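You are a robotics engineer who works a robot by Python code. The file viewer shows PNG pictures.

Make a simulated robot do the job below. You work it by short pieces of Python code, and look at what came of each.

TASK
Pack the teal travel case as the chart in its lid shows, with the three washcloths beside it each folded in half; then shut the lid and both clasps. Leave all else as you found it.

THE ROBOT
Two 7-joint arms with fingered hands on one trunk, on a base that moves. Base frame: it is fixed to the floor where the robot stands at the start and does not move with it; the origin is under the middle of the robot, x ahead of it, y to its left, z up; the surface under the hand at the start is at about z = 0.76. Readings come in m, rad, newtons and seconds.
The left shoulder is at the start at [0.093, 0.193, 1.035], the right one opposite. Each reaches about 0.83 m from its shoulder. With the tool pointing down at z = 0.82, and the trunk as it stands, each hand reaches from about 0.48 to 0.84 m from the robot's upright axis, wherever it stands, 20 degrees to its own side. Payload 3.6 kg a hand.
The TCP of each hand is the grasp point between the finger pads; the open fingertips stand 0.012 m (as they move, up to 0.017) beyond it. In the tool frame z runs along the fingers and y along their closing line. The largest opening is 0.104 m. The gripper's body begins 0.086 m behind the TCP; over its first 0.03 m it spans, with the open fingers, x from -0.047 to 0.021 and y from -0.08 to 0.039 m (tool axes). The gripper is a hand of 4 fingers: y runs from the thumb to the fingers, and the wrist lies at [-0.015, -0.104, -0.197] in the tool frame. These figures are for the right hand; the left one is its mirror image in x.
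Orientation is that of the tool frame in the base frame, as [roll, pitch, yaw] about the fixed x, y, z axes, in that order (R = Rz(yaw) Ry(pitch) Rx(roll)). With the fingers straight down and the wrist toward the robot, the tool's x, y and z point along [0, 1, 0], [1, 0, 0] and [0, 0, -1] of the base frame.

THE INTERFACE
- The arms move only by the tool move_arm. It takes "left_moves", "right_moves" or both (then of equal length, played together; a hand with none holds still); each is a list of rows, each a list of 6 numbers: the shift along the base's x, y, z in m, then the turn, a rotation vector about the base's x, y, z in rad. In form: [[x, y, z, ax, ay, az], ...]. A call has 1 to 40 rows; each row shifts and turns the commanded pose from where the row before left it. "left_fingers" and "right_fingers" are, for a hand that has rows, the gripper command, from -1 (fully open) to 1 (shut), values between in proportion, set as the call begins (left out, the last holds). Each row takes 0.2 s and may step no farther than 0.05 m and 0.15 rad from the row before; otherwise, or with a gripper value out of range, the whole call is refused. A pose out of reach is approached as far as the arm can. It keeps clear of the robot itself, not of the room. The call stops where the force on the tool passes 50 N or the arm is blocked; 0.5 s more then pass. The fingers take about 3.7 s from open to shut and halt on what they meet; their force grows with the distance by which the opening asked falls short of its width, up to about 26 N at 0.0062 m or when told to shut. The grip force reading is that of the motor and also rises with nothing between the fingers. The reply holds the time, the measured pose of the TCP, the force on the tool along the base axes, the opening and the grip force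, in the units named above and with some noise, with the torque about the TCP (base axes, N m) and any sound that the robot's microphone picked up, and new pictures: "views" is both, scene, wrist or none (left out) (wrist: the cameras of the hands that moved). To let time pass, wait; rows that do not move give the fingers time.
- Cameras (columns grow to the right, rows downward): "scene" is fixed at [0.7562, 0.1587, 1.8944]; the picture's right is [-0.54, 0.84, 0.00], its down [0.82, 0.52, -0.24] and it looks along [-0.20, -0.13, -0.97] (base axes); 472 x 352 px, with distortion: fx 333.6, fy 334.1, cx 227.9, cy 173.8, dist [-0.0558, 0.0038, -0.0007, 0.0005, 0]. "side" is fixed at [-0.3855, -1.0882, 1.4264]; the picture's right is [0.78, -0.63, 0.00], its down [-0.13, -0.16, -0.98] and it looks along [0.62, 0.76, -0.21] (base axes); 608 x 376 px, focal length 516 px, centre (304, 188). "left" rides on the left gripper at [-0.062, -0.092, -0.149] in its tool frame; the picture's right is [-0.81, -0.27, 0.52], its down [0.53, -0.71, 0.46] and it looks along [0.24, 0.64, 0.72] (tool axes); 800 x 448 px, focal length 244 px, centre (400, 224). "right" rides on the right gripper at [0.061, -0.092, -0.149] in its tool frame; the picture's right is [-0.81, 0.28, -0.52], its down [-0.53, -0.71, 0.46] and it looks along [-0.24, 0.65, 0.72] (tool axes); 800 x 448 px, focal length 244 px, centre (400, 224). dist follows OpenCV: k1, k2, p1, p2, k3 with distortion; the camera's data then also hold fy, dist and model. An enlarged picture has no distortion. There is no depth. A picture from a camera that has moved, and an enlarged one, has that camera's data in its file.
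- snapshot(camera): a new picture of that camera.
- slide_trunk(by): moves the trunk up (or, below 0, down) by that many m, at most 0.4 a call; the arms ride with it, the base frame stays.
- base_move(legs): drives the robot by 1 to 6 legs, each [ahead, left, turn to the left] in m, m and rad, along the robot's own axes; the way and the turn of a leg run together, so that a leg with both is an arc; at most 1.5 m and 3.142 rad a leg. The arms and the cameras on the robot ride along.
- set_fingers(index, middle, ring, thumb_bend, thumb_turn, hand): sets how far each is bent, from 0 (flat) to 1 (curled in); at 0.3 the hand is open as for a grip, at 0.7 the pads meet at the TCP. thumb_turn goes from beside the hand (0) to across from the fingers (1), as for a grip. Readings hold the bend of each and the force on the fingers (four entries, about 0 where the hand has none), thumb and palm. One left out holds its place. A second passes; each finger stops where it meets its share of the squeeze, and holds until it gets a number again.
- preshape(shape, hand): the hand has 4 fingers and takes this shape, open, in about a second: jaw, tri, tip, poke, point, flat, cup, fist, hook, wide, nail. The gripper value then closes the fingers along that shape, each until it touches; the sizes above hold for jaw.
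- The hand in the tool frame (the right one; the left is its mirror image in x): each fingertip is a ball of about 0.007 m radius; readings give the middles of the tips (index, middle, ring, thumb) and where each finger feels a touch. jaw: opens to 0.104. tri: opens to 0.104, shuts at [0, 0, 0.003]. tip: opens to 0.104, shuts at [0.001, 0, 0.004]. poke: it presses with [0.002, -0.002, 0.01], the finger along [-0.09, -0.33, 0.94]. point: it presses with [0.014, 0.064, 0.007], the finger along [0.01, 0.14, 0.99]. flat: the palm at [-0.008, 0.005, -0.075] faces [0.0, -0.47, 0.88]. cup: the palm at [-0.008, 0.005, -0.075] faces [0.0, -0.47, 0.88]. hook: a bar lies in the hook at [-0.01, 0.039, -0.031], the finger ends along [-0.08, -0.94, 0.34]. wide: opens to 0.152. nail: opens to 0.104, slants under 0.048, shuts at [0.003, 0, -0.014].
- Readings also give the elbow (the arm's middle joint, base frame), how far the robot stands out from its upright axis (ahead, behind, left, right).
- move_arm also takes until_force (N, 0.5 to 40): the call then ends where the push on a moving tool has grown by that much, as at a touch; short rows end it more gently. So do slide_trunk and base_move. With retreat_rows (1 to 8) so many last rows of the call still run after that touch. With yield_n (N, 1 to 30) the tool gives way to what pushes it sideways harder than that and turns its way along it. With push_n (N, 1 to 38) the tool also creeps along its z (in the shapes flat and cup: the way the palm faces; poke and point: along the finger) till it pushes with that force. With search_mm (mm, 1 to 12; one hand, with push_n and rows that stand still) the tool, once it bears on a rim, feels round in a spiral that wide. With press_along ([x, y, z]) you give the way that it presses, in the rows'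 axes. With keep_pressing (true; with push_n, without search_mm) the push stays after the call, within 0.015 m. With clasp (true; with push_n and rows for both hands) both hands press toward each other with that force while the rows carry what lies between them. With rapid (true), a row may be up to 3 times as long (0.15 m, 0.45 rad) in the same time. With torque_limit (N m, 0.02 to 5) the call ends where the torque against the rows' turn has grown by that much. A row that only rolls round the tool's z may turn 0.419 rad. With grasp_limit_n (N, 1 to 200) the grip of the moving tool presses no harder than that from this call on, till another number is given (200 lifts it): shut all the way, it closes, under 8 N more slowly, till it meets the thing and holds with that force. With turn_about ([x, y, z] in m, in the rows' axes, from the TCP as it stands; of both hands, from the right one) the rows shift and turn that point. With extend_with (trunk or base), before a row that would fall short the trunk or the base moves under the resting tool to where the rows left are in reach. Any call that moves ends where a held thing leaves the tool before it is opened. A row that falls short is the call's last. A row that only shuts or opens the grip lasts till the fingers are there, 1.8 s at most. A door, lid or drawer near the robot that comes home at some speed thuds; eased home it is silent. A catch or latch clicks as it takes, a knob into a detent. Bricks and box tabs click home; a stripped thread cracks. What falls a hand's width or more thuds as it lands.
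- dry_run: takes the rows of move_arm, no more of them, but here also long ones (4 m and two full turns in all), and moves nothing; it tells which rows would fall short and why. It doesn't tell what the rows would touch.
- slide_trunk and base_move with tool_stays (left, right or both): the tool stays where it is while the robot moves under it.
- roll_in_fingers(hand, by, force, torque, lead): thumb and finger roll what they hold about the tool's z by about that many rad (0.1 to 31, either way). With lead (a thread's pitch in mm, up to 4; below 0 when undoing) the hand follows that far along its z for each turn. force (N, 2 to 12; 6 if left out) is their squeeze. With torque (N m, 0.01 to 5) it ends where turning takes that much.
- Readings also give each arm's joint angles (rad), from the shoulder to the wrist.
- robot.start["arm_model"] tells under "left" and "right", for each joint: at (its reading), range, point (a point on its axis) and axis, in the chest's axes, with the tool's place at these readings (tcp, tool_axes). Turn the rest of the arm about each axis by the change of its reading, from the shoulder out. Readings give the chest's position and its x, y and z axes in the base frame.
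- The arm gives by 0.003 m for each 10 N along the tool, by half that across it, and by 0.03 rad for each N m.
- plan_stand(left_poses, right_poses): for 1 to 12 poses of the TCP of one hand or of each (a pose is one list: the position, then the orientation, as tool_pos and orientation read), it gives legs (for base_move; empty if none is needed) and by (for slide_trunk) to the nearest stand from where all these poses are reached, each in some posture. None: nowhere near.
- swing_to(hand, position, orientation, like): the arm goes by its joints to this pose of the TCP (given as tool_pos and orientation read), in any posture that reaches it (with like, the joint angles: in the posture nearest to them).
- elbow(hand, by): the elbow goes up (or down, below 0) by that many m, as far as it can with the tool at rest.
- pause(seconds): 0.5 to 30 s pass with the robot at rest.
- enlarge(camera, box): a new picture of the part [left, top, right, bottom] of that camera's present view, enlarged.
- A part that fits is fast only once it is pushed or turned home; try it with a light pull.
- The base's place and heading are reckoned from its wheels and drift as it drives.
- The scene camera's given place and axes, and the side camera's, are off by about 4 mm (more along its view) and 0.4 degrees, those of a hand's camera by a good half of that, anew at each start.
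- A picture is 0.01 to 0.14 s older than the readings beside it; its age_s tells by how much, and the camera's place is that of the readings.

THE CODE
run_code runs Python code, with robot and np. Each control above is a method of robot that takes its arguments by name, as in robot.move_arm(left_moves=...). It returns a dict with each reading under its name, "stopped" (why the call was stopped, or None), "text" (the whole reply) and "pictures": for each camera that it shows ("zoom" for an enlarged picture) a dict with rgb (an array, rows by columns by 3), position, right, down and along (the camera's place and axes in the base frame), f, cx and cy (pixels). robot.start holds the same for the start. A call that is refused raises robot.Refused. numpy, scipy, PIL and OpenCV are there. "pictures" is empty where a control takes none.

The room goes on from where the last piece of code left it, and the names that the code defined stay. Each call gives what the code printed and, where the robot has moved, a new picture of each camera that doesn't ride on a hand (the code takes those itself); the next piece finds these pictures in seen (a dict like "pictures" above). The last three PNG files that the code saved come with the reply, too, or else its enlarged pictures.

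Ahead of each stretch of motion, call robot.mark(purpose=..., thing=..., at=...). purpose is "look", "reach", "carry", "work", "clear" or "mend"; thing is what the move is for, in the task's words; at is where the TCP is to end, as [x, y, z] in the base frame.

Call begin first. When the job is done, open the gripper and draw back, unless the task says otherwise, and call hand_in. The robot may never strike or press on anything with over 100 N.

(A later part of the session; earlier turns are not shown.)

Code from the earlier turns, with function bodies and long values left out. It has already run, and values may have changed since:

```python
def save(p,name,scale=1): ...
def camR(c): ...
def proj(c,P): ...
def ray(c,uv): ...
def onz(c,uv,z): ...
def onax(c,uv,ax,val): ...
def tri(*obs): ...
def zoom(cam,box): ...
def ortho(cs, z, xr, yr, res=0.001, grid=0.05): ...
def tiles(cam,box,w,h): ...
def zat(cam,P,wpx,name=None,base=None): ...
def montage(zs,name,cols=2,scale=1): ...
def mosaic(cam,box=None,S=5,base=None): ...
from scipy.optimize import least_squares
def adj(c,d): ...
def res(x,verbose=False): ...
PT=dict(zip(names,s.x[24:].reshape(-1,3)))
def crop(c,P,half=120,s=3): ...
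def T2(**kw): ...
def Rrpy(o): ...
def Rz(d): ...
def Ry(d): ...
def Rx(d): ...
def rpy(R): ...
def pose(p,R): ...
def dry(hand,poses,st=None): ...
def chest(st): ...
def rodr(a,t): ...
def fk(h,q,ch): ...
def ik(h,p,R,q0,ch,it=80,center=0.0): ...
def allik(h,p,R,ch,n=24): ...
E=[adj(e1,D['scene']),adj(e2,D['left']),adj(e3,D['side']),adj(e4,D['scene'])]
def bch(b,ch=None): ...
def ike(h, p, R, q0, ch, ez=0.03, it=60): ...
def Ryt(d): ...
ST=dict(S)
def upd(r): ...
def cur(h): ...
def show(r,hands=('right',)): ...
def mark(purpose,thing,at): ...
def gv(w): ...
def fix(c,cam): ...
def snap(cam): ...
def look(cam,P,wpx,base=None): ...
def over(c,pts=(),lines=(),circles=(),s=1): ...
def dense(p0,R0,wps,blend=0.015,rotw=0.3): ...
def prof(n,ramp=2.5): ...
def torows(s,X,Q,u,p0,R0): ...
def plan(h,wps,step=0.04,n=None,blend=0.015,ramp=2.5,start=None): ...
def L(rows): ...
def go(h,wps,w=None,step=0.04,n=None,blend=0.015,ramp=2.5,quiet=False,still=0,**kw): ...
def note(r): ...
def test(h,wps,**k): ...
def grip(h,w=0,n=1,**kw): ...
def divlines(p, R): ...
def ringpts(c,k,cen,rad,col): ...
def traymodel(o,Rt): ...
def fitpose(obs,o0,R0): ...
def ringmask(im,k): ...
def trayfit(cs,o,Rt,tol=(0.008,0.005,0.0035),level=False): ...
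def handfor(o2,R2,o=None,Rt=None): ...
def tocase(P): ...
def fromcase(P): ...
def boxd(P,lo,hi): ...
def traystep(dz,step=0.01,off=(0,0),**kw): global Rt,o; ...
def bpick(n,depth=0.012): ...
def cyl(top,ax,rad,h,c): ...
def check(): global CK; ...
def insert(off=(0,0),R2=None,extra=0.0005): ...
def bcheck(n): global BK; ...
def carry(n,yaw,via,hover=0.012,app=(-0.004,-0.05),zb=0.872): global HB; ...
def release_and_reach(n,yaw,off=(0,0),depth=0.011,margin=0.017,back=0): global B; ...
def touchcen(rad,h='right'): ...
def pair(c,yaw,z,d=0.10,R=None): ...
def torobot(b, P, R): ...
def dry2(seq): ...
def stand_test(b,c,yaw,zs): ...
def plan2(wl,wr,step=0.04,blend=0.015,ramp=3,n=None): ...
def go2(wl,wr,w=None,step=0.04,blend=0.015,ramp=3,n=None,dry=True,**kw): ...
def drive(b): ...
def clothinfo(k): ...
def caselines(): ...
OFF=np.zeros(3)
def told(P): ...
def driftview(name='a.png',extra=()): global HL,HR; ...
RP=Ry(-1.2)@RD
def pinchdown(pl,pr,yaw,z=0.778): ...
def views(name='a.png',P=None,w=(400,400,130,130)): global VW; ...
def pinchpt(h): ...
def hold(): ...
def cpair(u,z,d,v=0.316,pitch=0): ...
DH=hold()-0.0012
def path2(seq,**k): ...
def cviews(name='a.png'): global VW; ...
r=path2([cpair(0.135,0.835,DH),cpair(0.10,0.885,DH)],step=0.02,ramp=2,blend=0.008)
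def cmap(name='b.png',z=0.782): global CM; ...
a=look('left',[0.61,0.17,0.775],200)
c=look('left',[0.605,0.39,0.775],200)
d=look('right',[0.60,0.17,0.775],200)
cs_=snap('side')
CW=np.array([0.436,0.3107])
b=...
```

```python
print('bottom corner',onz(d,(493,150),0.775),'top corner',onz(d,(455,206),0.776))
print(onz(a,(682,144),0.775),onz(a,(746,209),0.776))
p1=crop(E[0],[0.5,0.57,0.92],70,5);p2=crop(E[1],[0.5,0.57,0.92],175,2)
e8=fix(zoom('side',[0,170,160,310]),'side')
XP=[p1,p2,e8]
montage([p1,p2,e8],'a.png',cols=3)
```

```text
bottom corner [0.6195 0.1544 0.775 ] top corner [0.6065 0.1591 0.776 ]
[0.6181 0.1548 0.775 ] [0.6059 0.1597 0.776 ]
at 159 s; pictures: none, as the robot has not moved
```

View /workdir/runs/start0/a.png

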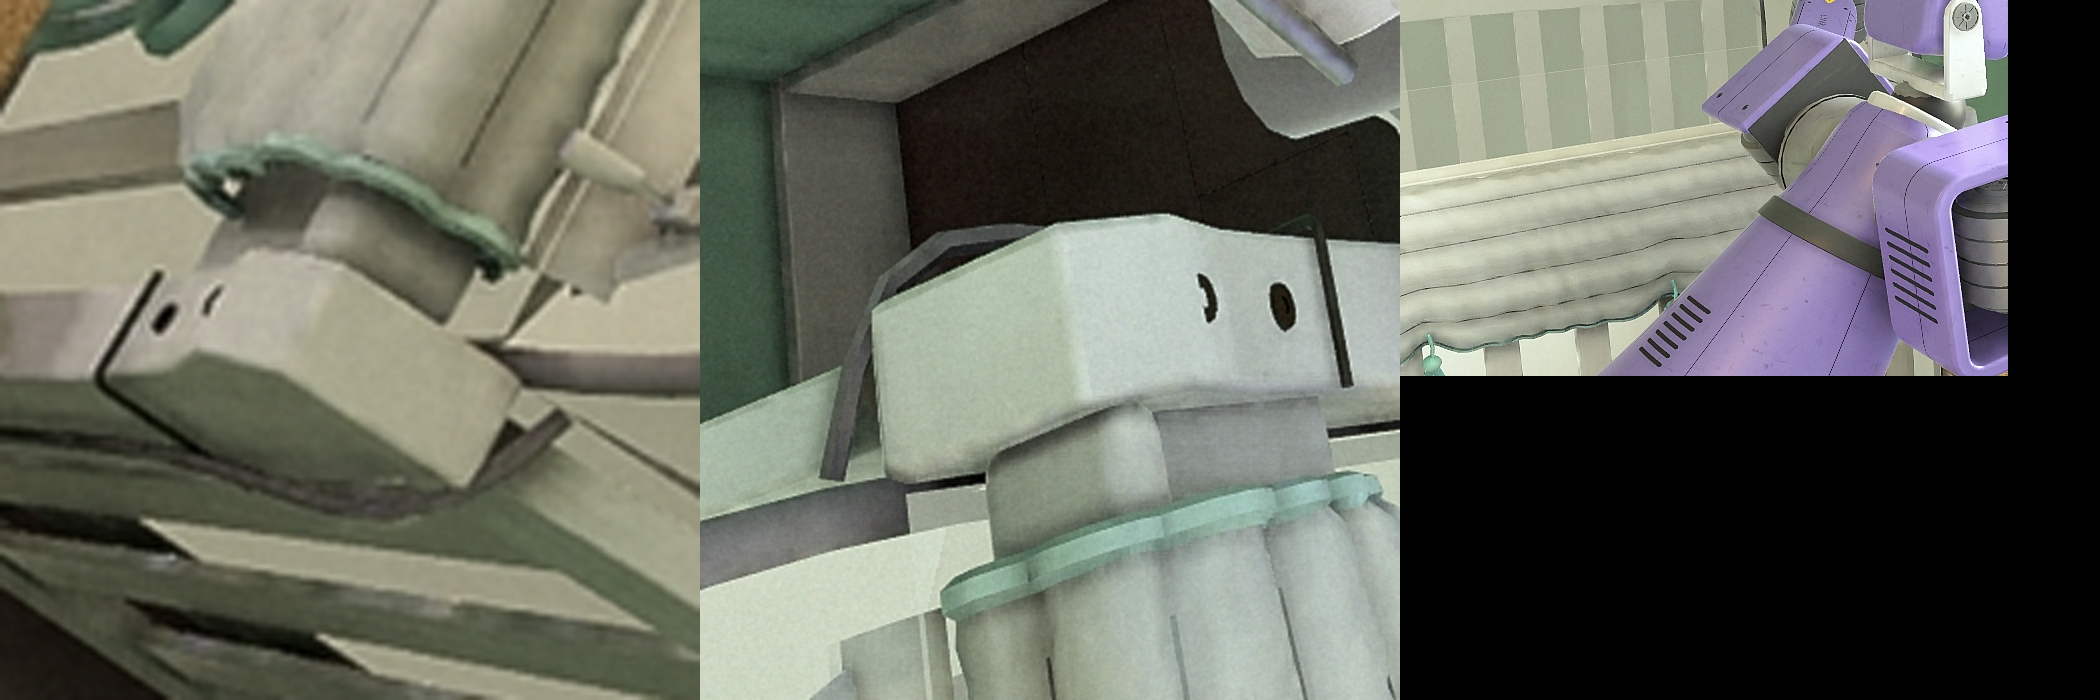

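```python
print(tri((p1,(285,368)),(p2,(357,228))),tri((p1,(335,272)),(p2,(392,395))),tri((p1,(470,487)),(p2,(175,312))),sep='\n')
print('cover',tri((p1,(352,160)),(p2,(465,520))),tri((p1,(515,255)),(p2,(245,600))))
for uv in [(10,190),(150,165),(300,145)]: print(onax(e8,uv,1,0.60))
for uv in [(10,222),(150,200),(300,178)]: print(onax(e8,uv,1,0.54))
```

```text
(array([0.5207, 0.5448, 0.9427]), array([0., 0.]))
(array([0.4836, 0.5484, 0.9356]), array([0., 0.]))
(array([0.5224, 0.6095, 0.941 ]), array([0.0003, 0.0003]))
cover (array([0.4516, 0.5341, 0.9395]), array([0.0025, 0.0025])) (array([0.4542, 0.5863, 0.9548]), array([0.0004, 0.0004]))
[-0.1502  0.6     0.9537]
[-0.0067  0.6     0.9545]
[0.1662 0.6    0.9469]
[-0.1624  0.54    0.9357]
[-0.024  0.54   0.931]
[0.1434 0.54   0.9234]
at 159 s; pictures: none, as the robot has not moved
```

```python
WL=np.array([0.4418-0.005,0.4117]);WR=np.array([0.430-0.005,0.2097])
mark('reach','white washcloth',np.r_[(WL+WR)/2,0.775])
drive((-0.09,-0.03,8))
RW=Rz(-3.0)@RP
r=go2([(np.r_[WL,0.84],RW)],[(np.r_[WR,0.84],RW)],w=0.05,step=0.025,ramp=2)
driftview(extra=[PT['wFL'],PT['wFR'],PT['wNR']])
```

```text
t 160.9 stopped None
left [0.483  0.3893 0.8854] rot [ 0.2 -0.1  4.6] F [-0.1, -0.1, -0.1] T [0.0, 0.0, 0.01] w 0.024 g 0.1 ff [0.1, 0.0, 0.1, 0.0, 0.0, 0.0] q [-0.332, 2.129, 0.838, 1.583, 1.576, -0.791, 0.511]
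right [0.498  0.1907 0.8852] rot [-0.   0.2  4.6] F [0.1, 0.2, -0.1] T [-0.03, 0.0, 0.0] w 0.0232 g 0.0 ff [0.1, 0.0, 0.0, 0.1, 0.0, 0.1] q [2.29, -0.072, -1.553, 1.208, 1.026, -1.471, 1.363]
base [-0.091, -0.0287, 0.147]
t 162.6 stopped None
left [0.4364 0.4111 0.8397] rot [-0.2 -1.1 -3. ] F [0.3, -0.1, 0.0] T [0.02, 0.04, 0.01] w 0.0492 g 0.0 ff [0.0, 0.0, 0.0, 0.0, 0.1, 0.0] q [-0.347, 1.93, 0.794, 1.698, 1.567, -0.695, 0.291]
right [0.4253 0.21   0.8395] rot [ 0.1 -1.4 -3.2] F [0.1, 0.0, -0.1] T [-0.01, 0.0, 0.01] w 0.0492 g 0.0 ff [0.0, 0.0, 0.0, 0.1, 0.0, 0.1] q [2.225, -0.154, -1.62, 1.384, 0.946, -1.634, 1.728]
  > left joints allow a turn about the tool's z of: [1.745, -2.618]
  > right joints allow a turn about the tool's z of: [0.524, -2.443]
elbows [0.049, 0.472, 1.095] [0.317, -0.088, 1.046]
at 163 s; pictures: scene, side, a.png
```

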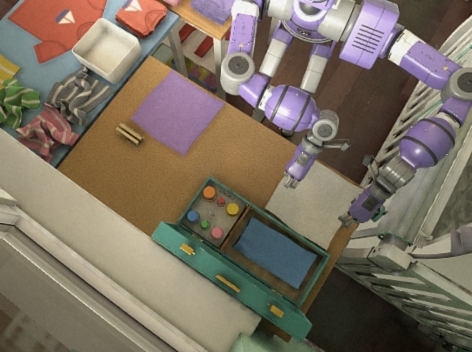

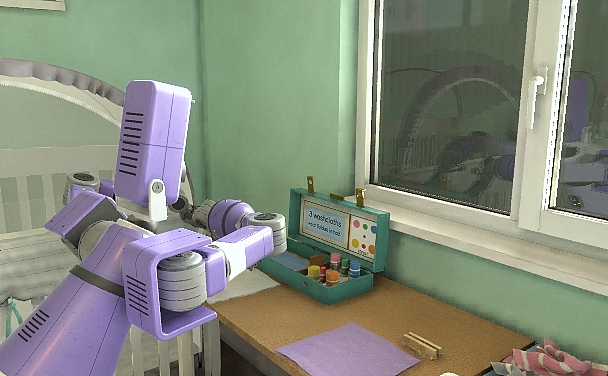

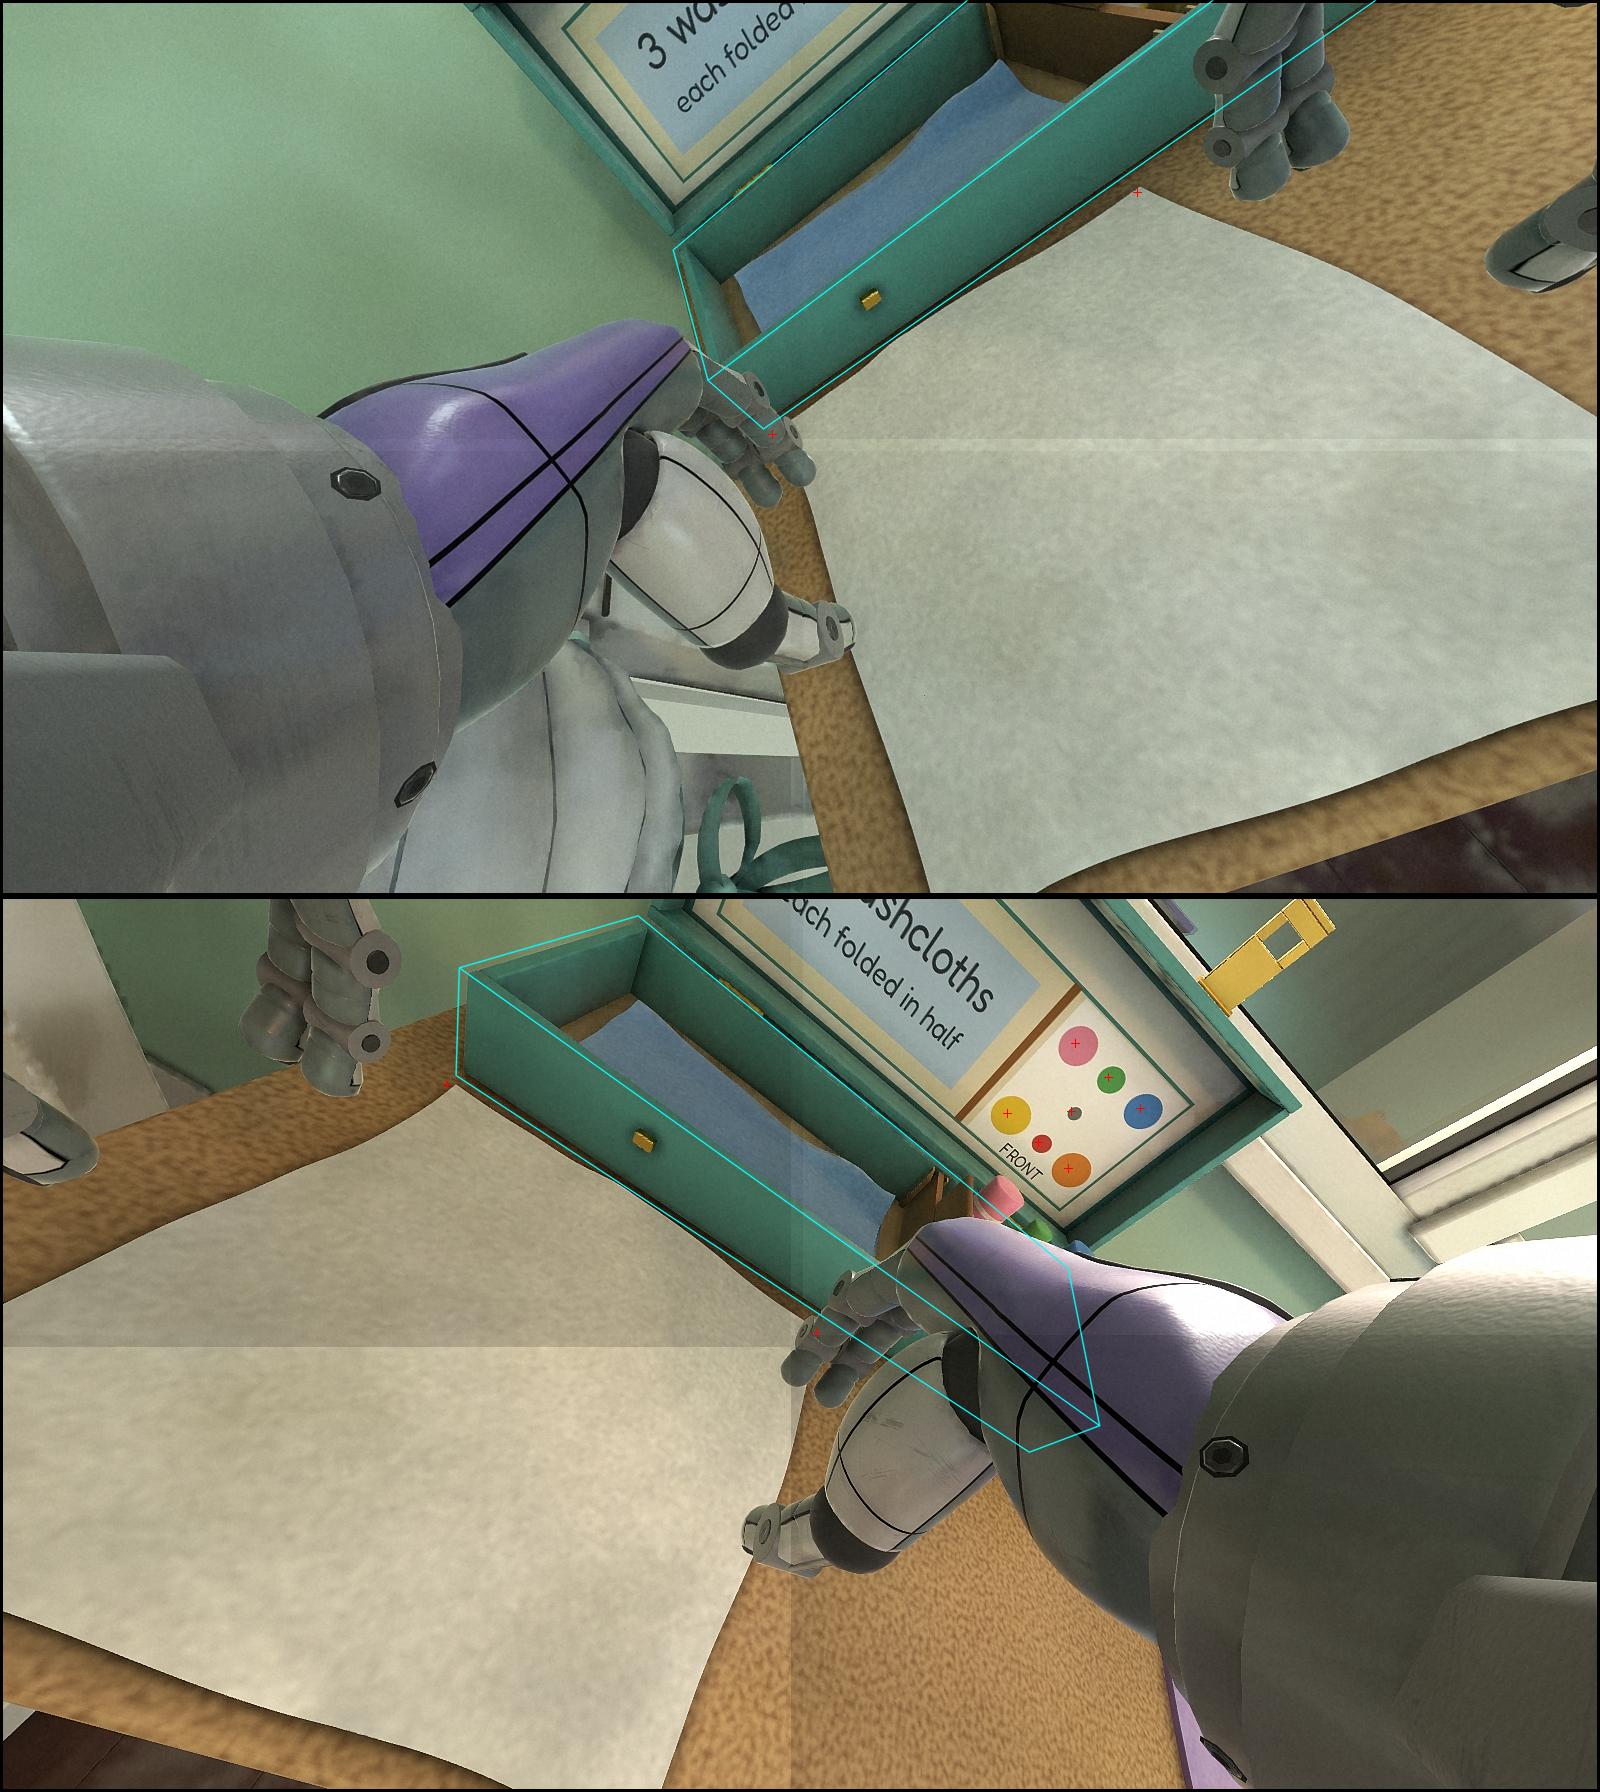

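```python
def solveoff(obs):
    global OFF
    def f(x):
        out=[]
        for c,P,uv in obs:
            Q=np.array(P)@Rz(x[2]).T+[x[0],x[1],0];out+=list(proj(c,Q)[0]-np.array(uv))
        return np.r_[out,x[2]/0.3]
    s=least_squares(f,np.zeros(3),x_scale=[.001,.001,.1],loss='soft_l1');OFF=s.x;print('OFF',OFF,np.round(s.fun,1),'at case',told([0.67,0.28,0])-[0.67,0.28,0])
solveoff([(HL,PT['wFR'],(1141,186)),(HR,PT['dp'],(1078,1046-896)),(HR,PT['dy'],(1011,1115-896)),(HR,PT['db'],(1143,1111-896)),(HR,PT['do'],(1071.5,1170-896)),(HR,fromcase([0,.468,.82]),(465,971-896))])
pinchdown(WL,WR,-3.0)
def pinch(name):
    p=(cur('left')[0]+cur('right')[0])/2
    mark('work',name,p)
    rows={}
    for h in ('left','right'):
        F=ST[h+'_ft_force'][2];ty=ST[h+'_ft_torque'][1]
        print(h,'centre of pressure',-ty/max(F,1))
    r=upd(robot.move_arm(left_moves=L([[0,0,0,0,np.radians(0.4),0]]+[[0.]*6]*9),right_moves=[[0.]*6]*10,left_fingers=1,right_fingers=1,push_n=4));show(r,('left','right'));note(r)
    print(ST['left_fingertips'],ST['right_fingertips']);print('elbows',ST['left_elbow'],ST['right_elbow'])
    views()
pinch('white washcloth')
```

```text
OFF [ 0.0002 -0.0021 -0.0576] [ 0.1  3.1 -0.2 -0.4 -1.3  0.4  0.1 -0.1 -1.1  0.4  1.   0.5 -0.2] at case [ 0.0005 -0.0028  0.    ]
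t 164.0 stopped None
left [0.4375 0.4097 0.7778] rot [ 0.1 -1.4 -3. ] F [0.2, -0.1, 0.0] T [0.01, 0.03, 0.0] w 0.0492 g 0.0 ff [0.1, 0.1, 0.0, 0.0, 0.0, 0.0] q [-0.475, 1.965, 0.742, 1.681, 1.456, -0.524, 0.386]
right [0.4252 0.207  0.778 ] rot [-0.2 -0.9 -3.1] F [-0.1, 0.1, 0.0] T [-0.02, -0.02, 0.0] w 0.0492 g 0.1 ff [0.0, 0.0, 0.0, 0.0, 0.0, 0.1] q [2.065, -0.15, -1.632, 1.363, 0.796, -1.613, 1.726]
  > left joints allow a turn about the tool's z of: [0.0, -2.443]
  > right joints allow a turn about the tool's z of: [0.524, -2.443]
elbows [0.064, 0.47, 1.082] [0.315, -0.09, 0.996]
t 165.0 stopped None
left [0.4376 0.4095 0.7749] rot [ 0.1 -1.4 -3. ] F [0.2, -0.1, 3.3] T [0.05, 0.12, 0.02] w 0.0492 g 0.1 ff [0.0, 0.1, 0.1, 0.0, 0.0, 0.0] q [-0.482, 1.969, 0.74, 1.677, 1.45, -0.513, 0.391]
right [0.4252 0.207  0.7745] rot [-0.2 -1.  -3.1] F [-0.1, 0.2, 3.5] T [-0.03, 0.01, -0.01] w 0.0496 g 0.0 ff [0.1, 0.0, 0.0, 0.0, 0.0, 0.0] q [2.058, -0.15, -1.635, 1.36, 0.789, -1.607, 1.728]
  > left_mean force: [0.14, -0.12, 1.55]
  > right_mean force: [-0.06, 0.16, 1.2]
  > left joints allow a turn about the tool's z of: [0.0, 0.0]
  > right joints allow a turn about the tool's z of: [0.524, -2.443]
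left centre of pressure -0.03636363636363636
right centre of pressure -0.002857142857142857
t 167.5 stopped None
left [0.4384 0.4089 0.7758] rot [ 0.3 -0.9 -3. ] F [-0.2, -1.2, 6.3] T [0.01, 0.03, -0.01] w 0.0 g 26.2 ff [0.1, 0.0, 0.1, 0.1, 0.1, 0.1] q [-0.48, 1.977, 0.74, 1.672, 1.461, -0.524, 0.387]
right [0.4248 0.2071 0.7748] rot [-0.1 -1.  -3.1] F [1.9, 0.8, 3.5] T [0.01, 0.01, -0.01] w 0.0048 g 26.1 ff [0.0, 0.1, 0.1, 0.0, 0.0, 0.0] q [2.058, -0.15, -1.635, 1.363, 0.789, -1.607, 1.73]
  > left_mean force: [0.46, -0.3, 4.33]
  > right_mean force: [-0.38, 0.56, 4.38]
  > left joints allow a turn about the tool's z of: [0.0, 0.0]
  > right joints allow a turn about the tool's z of: [0.524, -2.443]
[[-0.0093, 0.004, 0.0044], [0.0081, 0.0082, 0.0046], [0.0251, -0.0068, -0.0556], [-0.0009, -0.0134, 0.004]] [[0.0083, -0.0007, 0.0021], [-0.0075, -0.0008, 0.003], [-0.0248, -0.0071, -0.056], [0.0001, -0.0175, 0.002]]
elbows [0.068, 0.469, 1.082] [0.315, -0.09, 0.994]
at 168 s; pictures: scene, side, a.png
```

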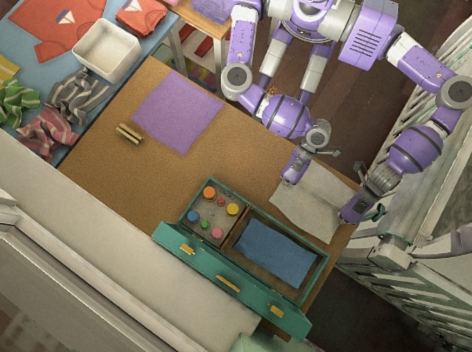

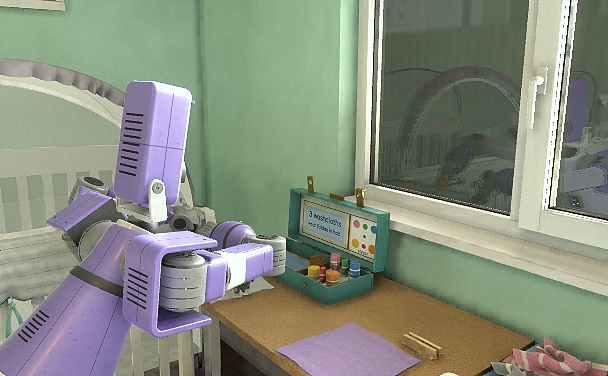

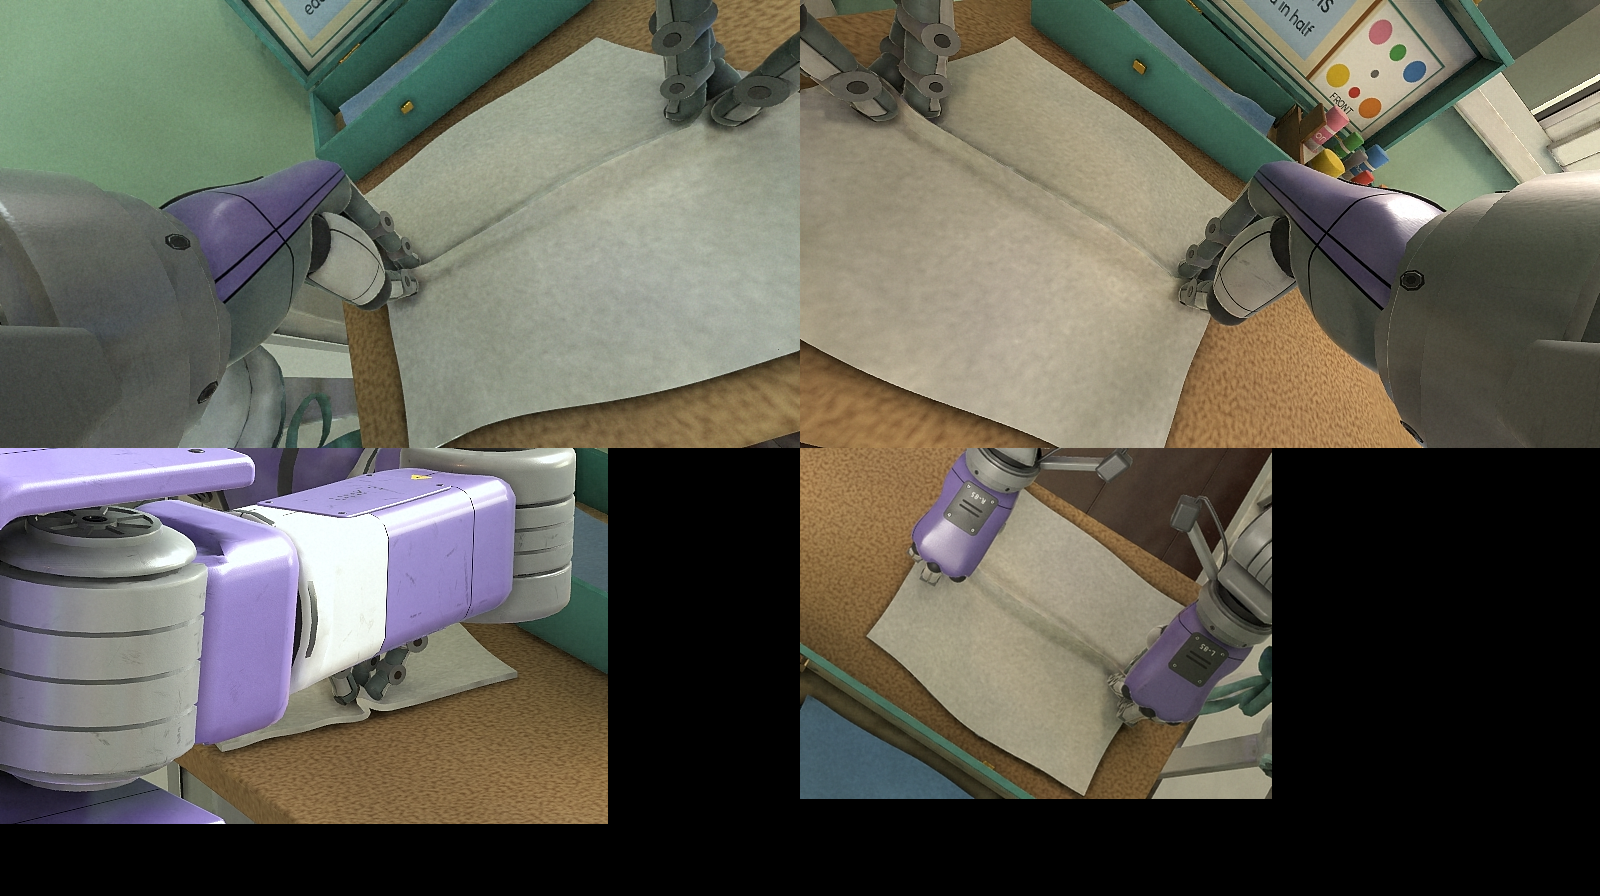

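```python
def halves(y0,y1,box):
    sc1=fix(mosaic('scene',box,4),'scene')
    print(pinchpt('left'),pinchpt('right'))
    ims=[ortho(sc1,0.765,(0.28,0.59),(y0,y1),res=0.0005,grid=0.02),ortho([fix(mosaic('left',None,2),'left')],0.765,(0.28,0.59),(y0,y1),res=0.0005,grid=0.02),ortho([fix(mosaic('right',None,2),'right')],0.765,(0.28,0.59),(y0,y1),res=0.0005,grid=0.02)]
    montage(ims,'a.png',cols=3)
halves(0.16,0.46,[250,130,390,270])
montage([look('left',cur('right')[0],160),look('right',cur('left')[0],160),look('side',cur('right')[0],60)],'b.png')
```

```text
[0.4348 0.4084 0.7715] [0.4157 0.2078 0.7724]
at 168 s; pictures: a.png, b.png
```

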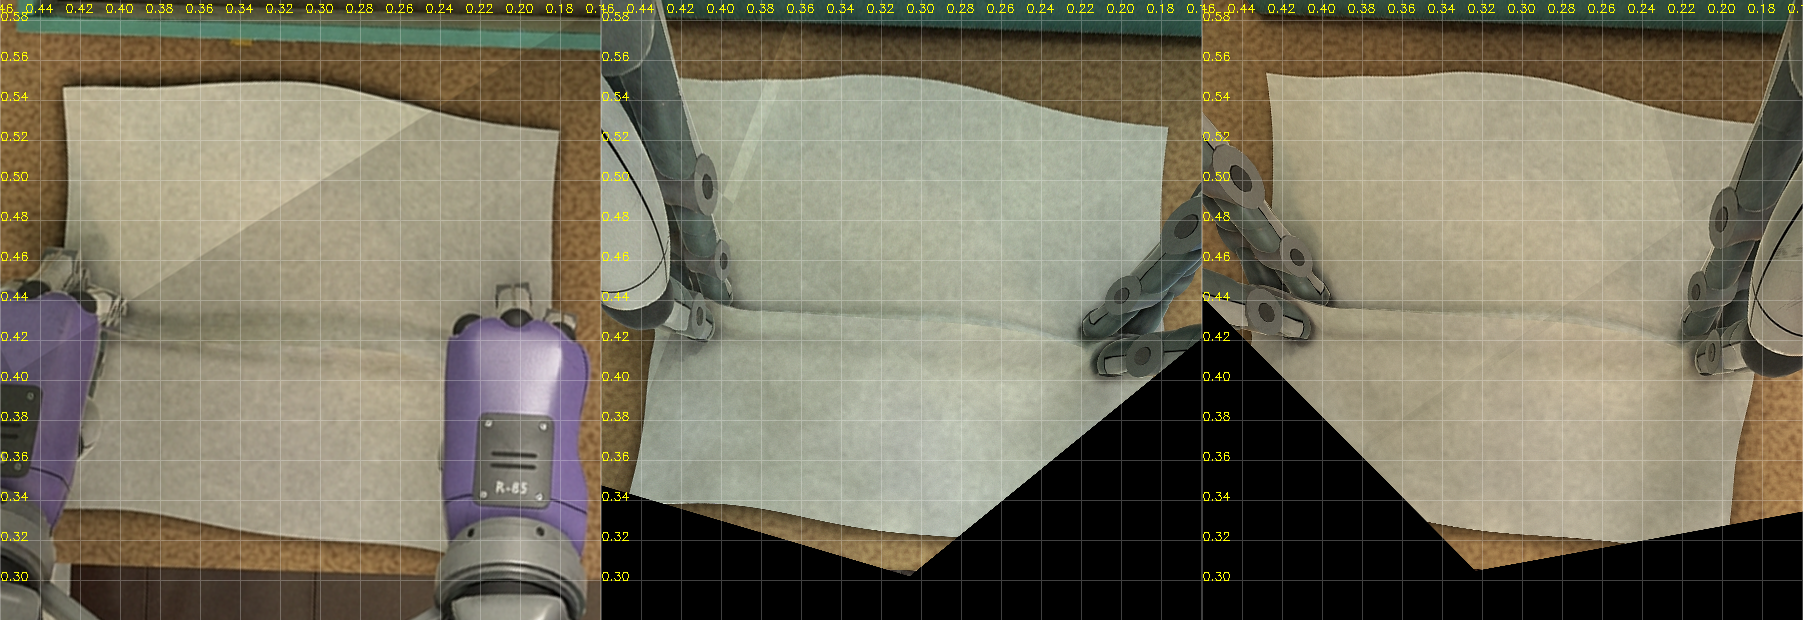

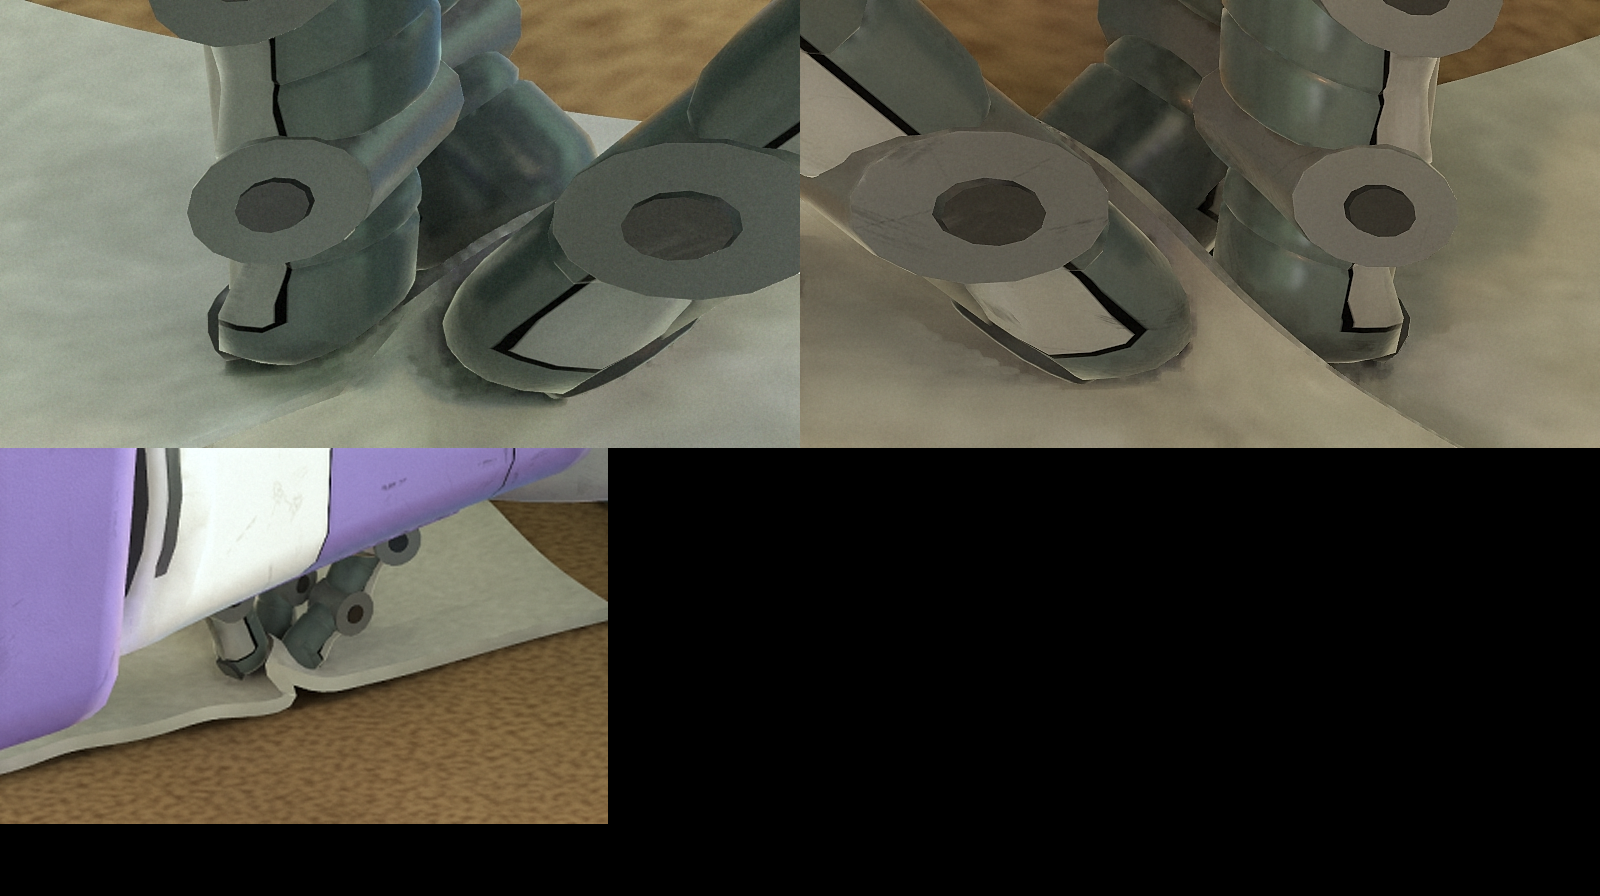

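```python
DH=hold()-0.001
pl,Rl=cur('left');pr,Rr=cur('right');e=(pl-pr)/np.linalg.norm(pl-pr)*0.001
mark('carry','white washcloth',fromcase([0.135,0.316,0.81]))
r=go2([(pl-e+[0,0,0.16],Rl)],[(pr+e+[0,0,0.16],Rr)],step=0.024,ramp=3)
views(w=(0,0,130,150))
```

```text
t 170.5 stopped None
left [0.4374 0.4086 0.9322] rot [ 0.3 -0.6 -3. ] F [0.0, -0.8, 0.1] T [0.04, 0.02, 0.02] w 0.0 g 25.9 ff [0.1, 0.0, 0.1, 0.0, 0.1, 0.1] q [-0.175, 1.963, 0.85, 1.656, 1.698, -0.915, 0.227]
right [0.4247 0.2074 0.9329] rot [-0.2 -0.9 -3.1] F [0.0, 0.4, -0.3] T [-0.01, -0.03, -0.01] w 0.0 g 25.5 ff [0.0, 0.0, 0.1, 0.1, 0.0, 0.1] q [2.433, -0.154, -1.557, 1.34, 1.145, -1.676, 1.648]
  > left joints allow a turn about the tool's z of: [1.571, -2.269]
  > right joints allow a turn about the tool's z of: [0.349, -2.269]
elbows [0.045, 0.467, 1.124] [0.309, -0.09, 1.113]
at 172 s; pictures: scene, side, a.png
```

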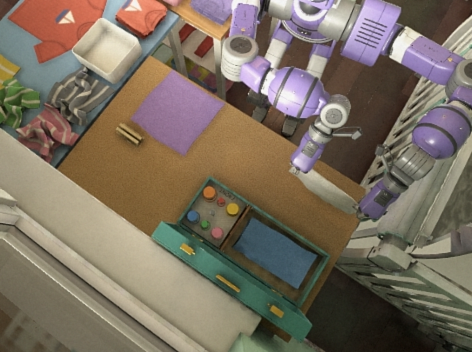

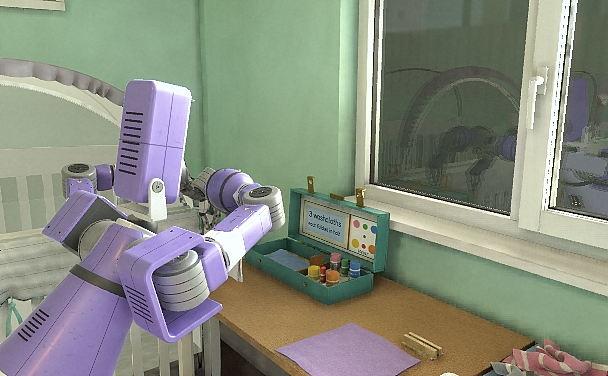

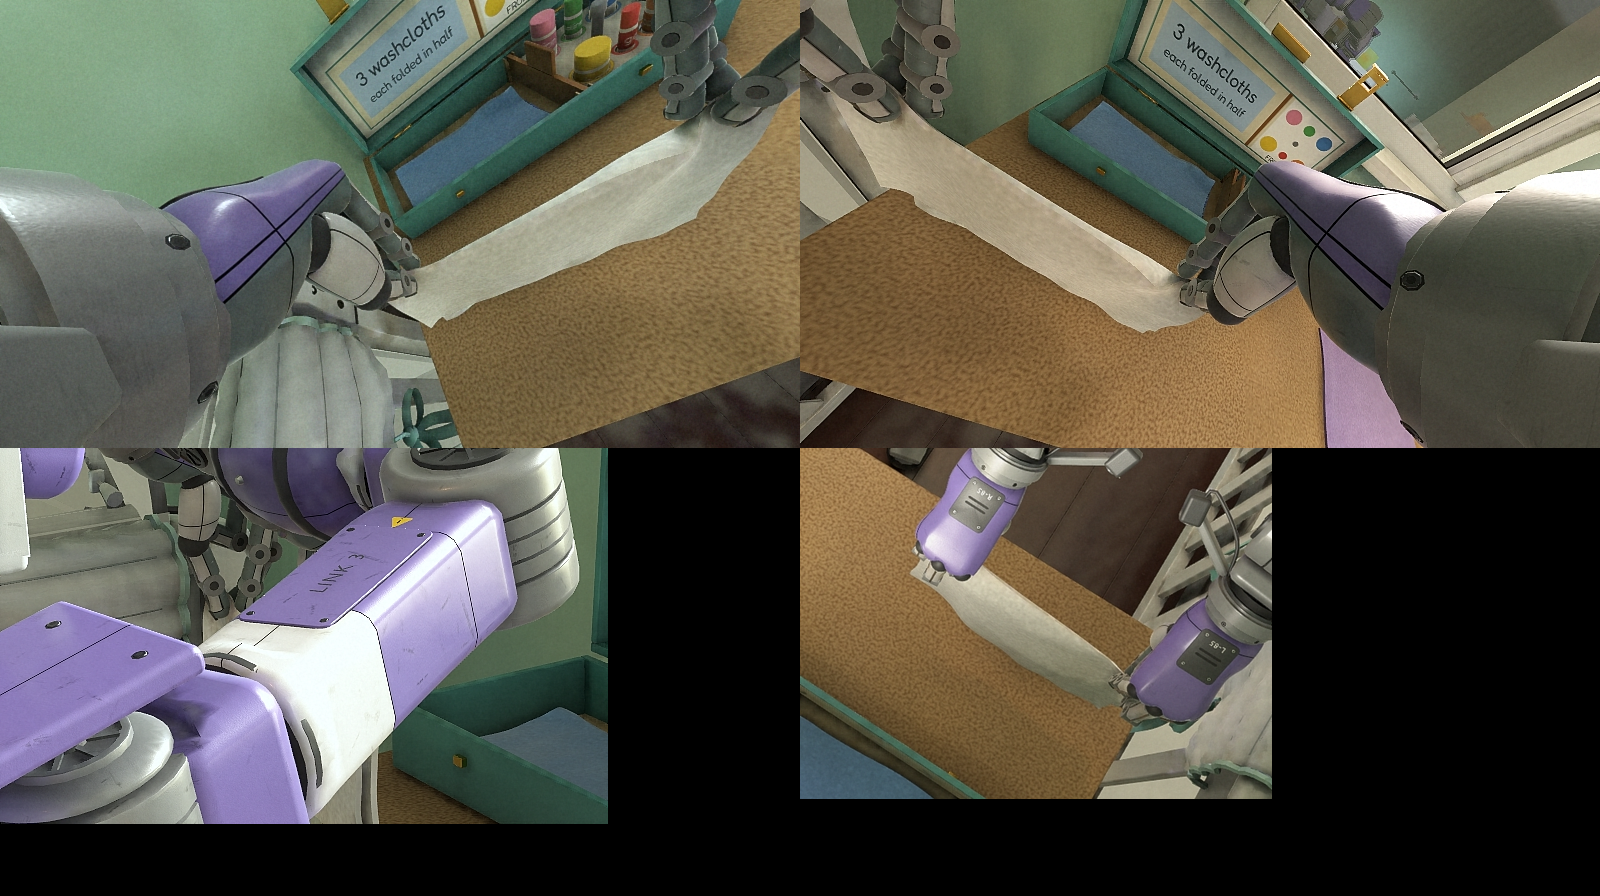

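```python
drive((0.048,0.015,1.5))
driftview()
print('elbows',ST['left_elbow'],ST['right_elbow'],tocase(cur('left')[0]),tocase(cur('right')[0]))
```

```text
t 173.7 stopped None
left [0.6327 0.3848 0.9325] rot [  0.3  -0.6 -10.2] F [0.1, -0.8, 0.0] T [0.04, 0.04, 0.04] w 0.0 g 26.0 ff [0.0, 0.1, 0.0, 0.1, 0.1, 0.1] q [-0.173, 1.963, 0.85, 1.655, 1.7, -0.916, 0.225]
right [0.5955 0.1867 0.9328] rot [ -0.2  -0.9 -10.3] F [0.1, 0.5, -0.4] T [-0.02, -0.02, 0.0] w 0.0 g 26.0 ff [0.0, 0.1, 0.1, 0.0, 0.1, 0.0] q [2.433, -0.154, -1.557, 1.337, 1.145, -1.676, 1.646]
base [0.0547, 0.0123, 0.022]
elbows [0.25, 0.491, 1.124] [0.442, -0.094, 1.113] [[0.0509 0.4166 0.9325]] [[0.0198 0.2174 0.9328]]
at 174 s; pictures: scene, side, a.png
```

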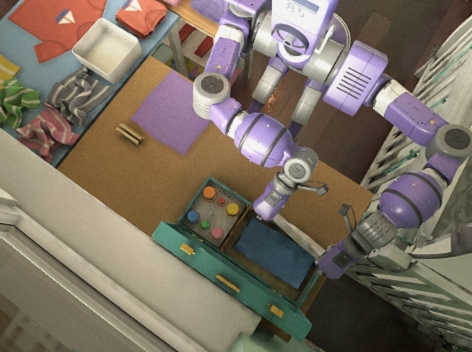

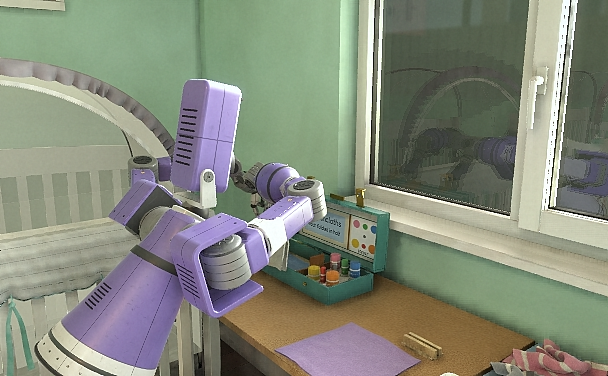

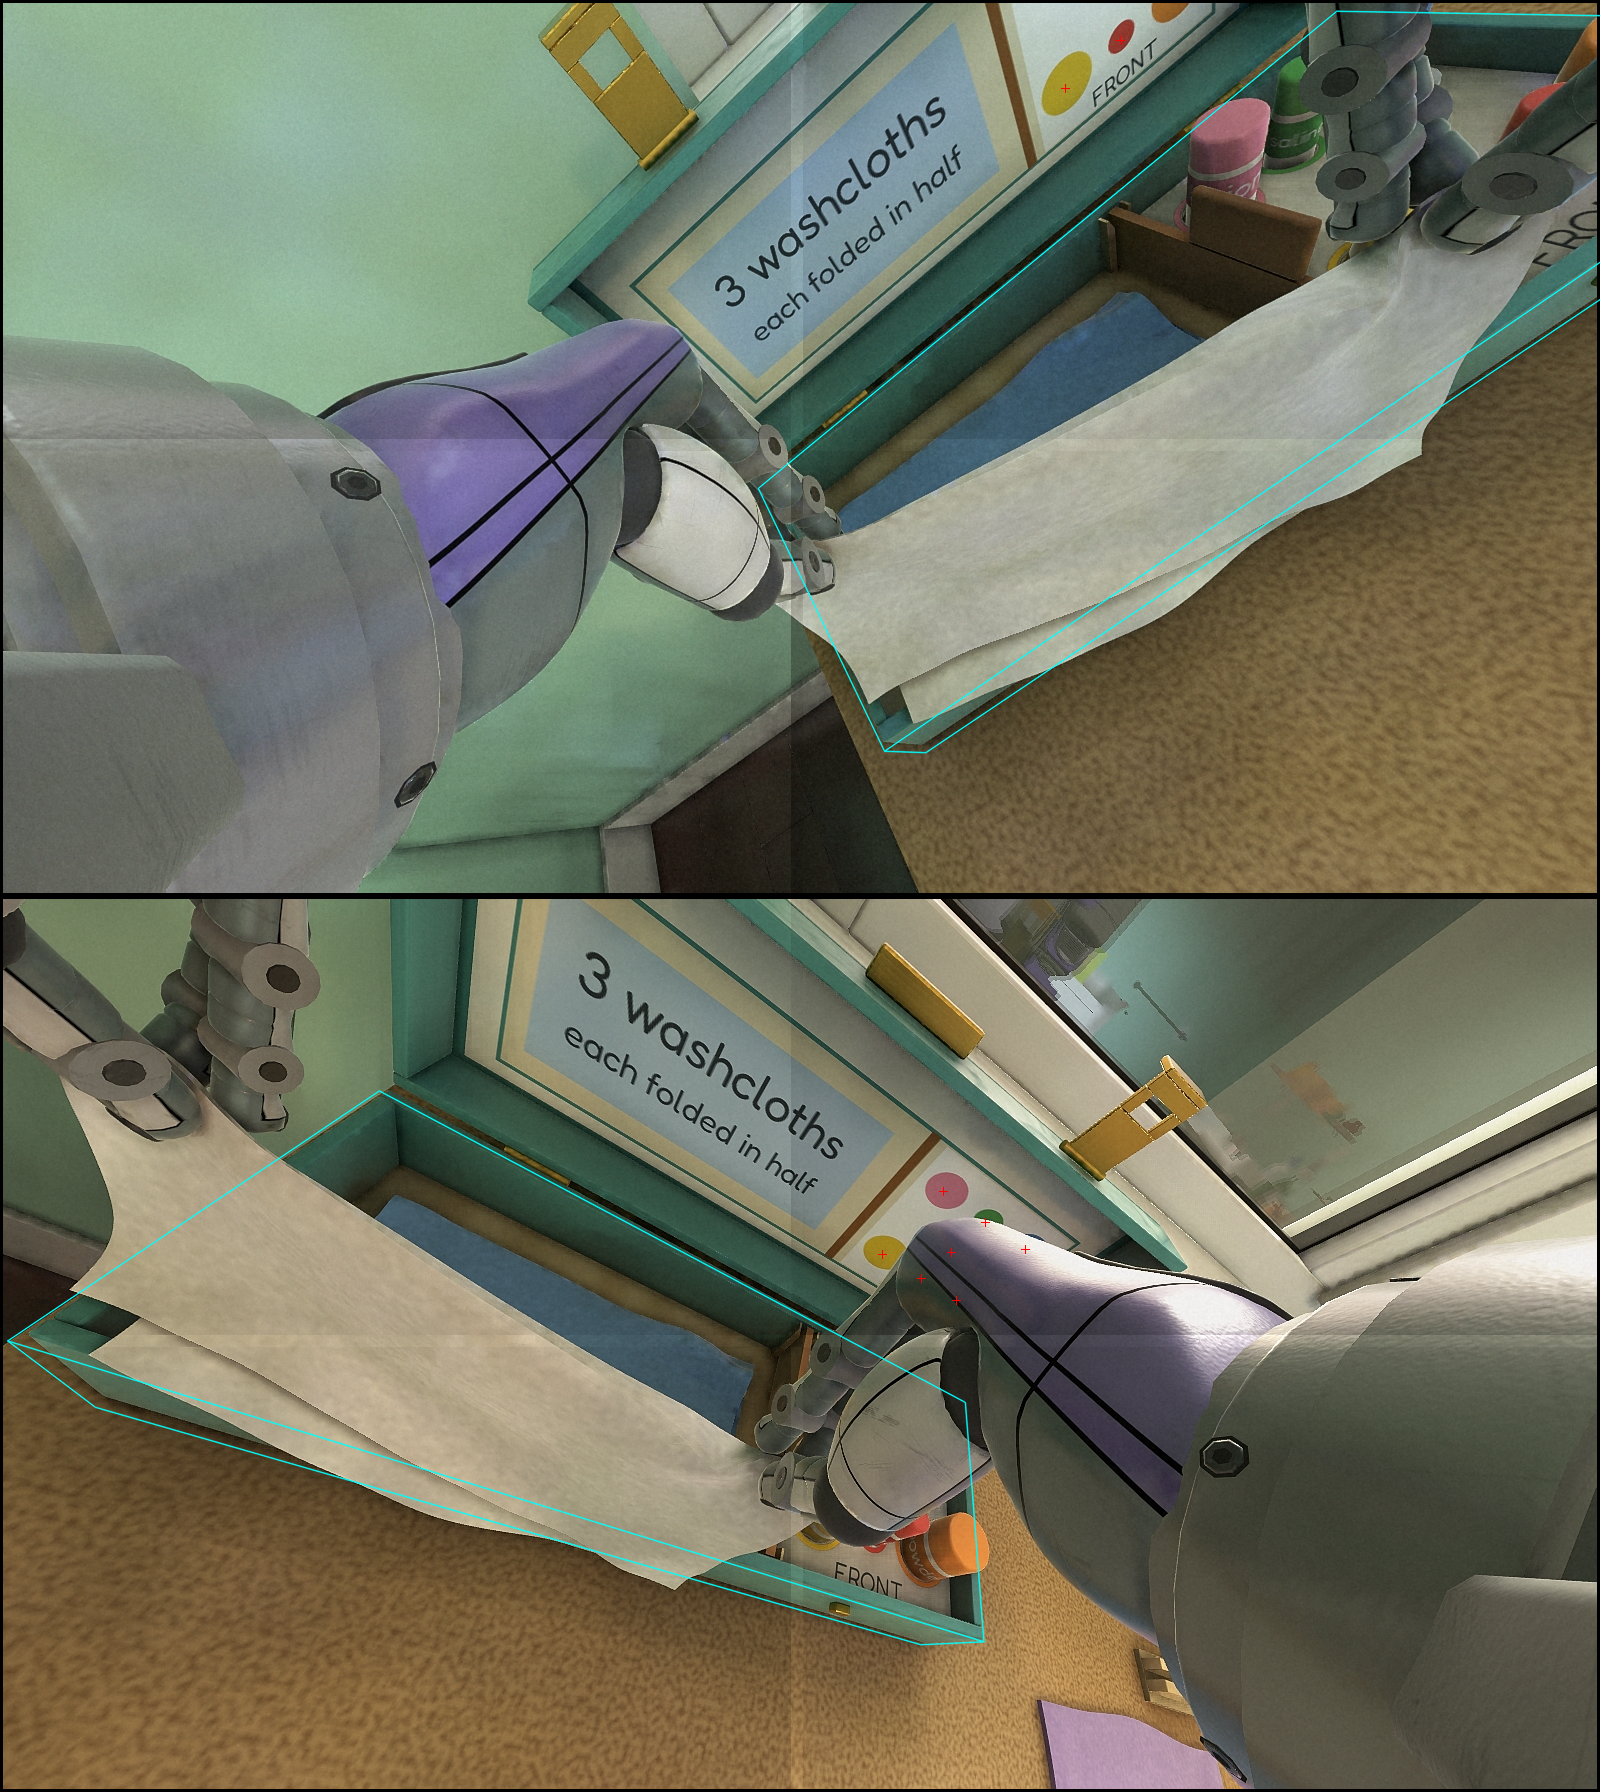

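```python
n_=tri((HL,(870,703)),(HR,(70,1291-896)));f_=tri((HL,(913,723)),(HR,(90,1352-896)));rr=tri((HL,(1421,455)),(HR,(675,1589-896)))
for x in (n_,f_,rr): print(x,tocase(x[0]))
pl_=pinchpt('left');pr_=pinchpt('right');print(tocase(pl_),tocase(pr_),np.linalg.norm(n_[0]-pl_),np.linalg.norm(f_[0]-pl_),np.linalg.norm(rr[0]-pr_))
solveoff([(HL,PT['dy'],(1067,83)),(HL,PT['dr'],(1122,36)),(HR,PT['dp'],(946,1190-896)),(HR,fromcase([0,0,.82]),(983,1635-896)),(HR,fromcase([0,.468,.82]),(27,1337-896))])
montage([look('side',[0.59,0.17,0.85],70),look('scene',[0.6,0.3,0.85],110)],'a.png',scale=1.3)
```

```text
(array([0.5994, 0.4229, 0.8407]), array([0., 0.])) [[0.0164 0.4537 0.8407]]
(array([0.5855, 0.4133, 0.8272]), array([0.0005, 0.0005])) [[0.0028 0.4436 0.8272]]
(array([0.5582, 0.1815, 0.8121]), array([0.0006, 0.0006])) [[-0.0173  0.211   0.8121]]
[[0.0471 0.4169 0.9295]] [[0.0118 0.2186 0.9297]] 0.10087344754393684 0.11467386685384286 0.12139617270523102
OFF [ 0.0025 -0.0037 -0.1457] [-1.2  1.9 -0.9  1.1  0.7  1.6  3.1  3.5  0.3  0.  -0.5] at case [ 0.0032 -0.0054  0.    ]
at 174 s; pictures: a.png
```

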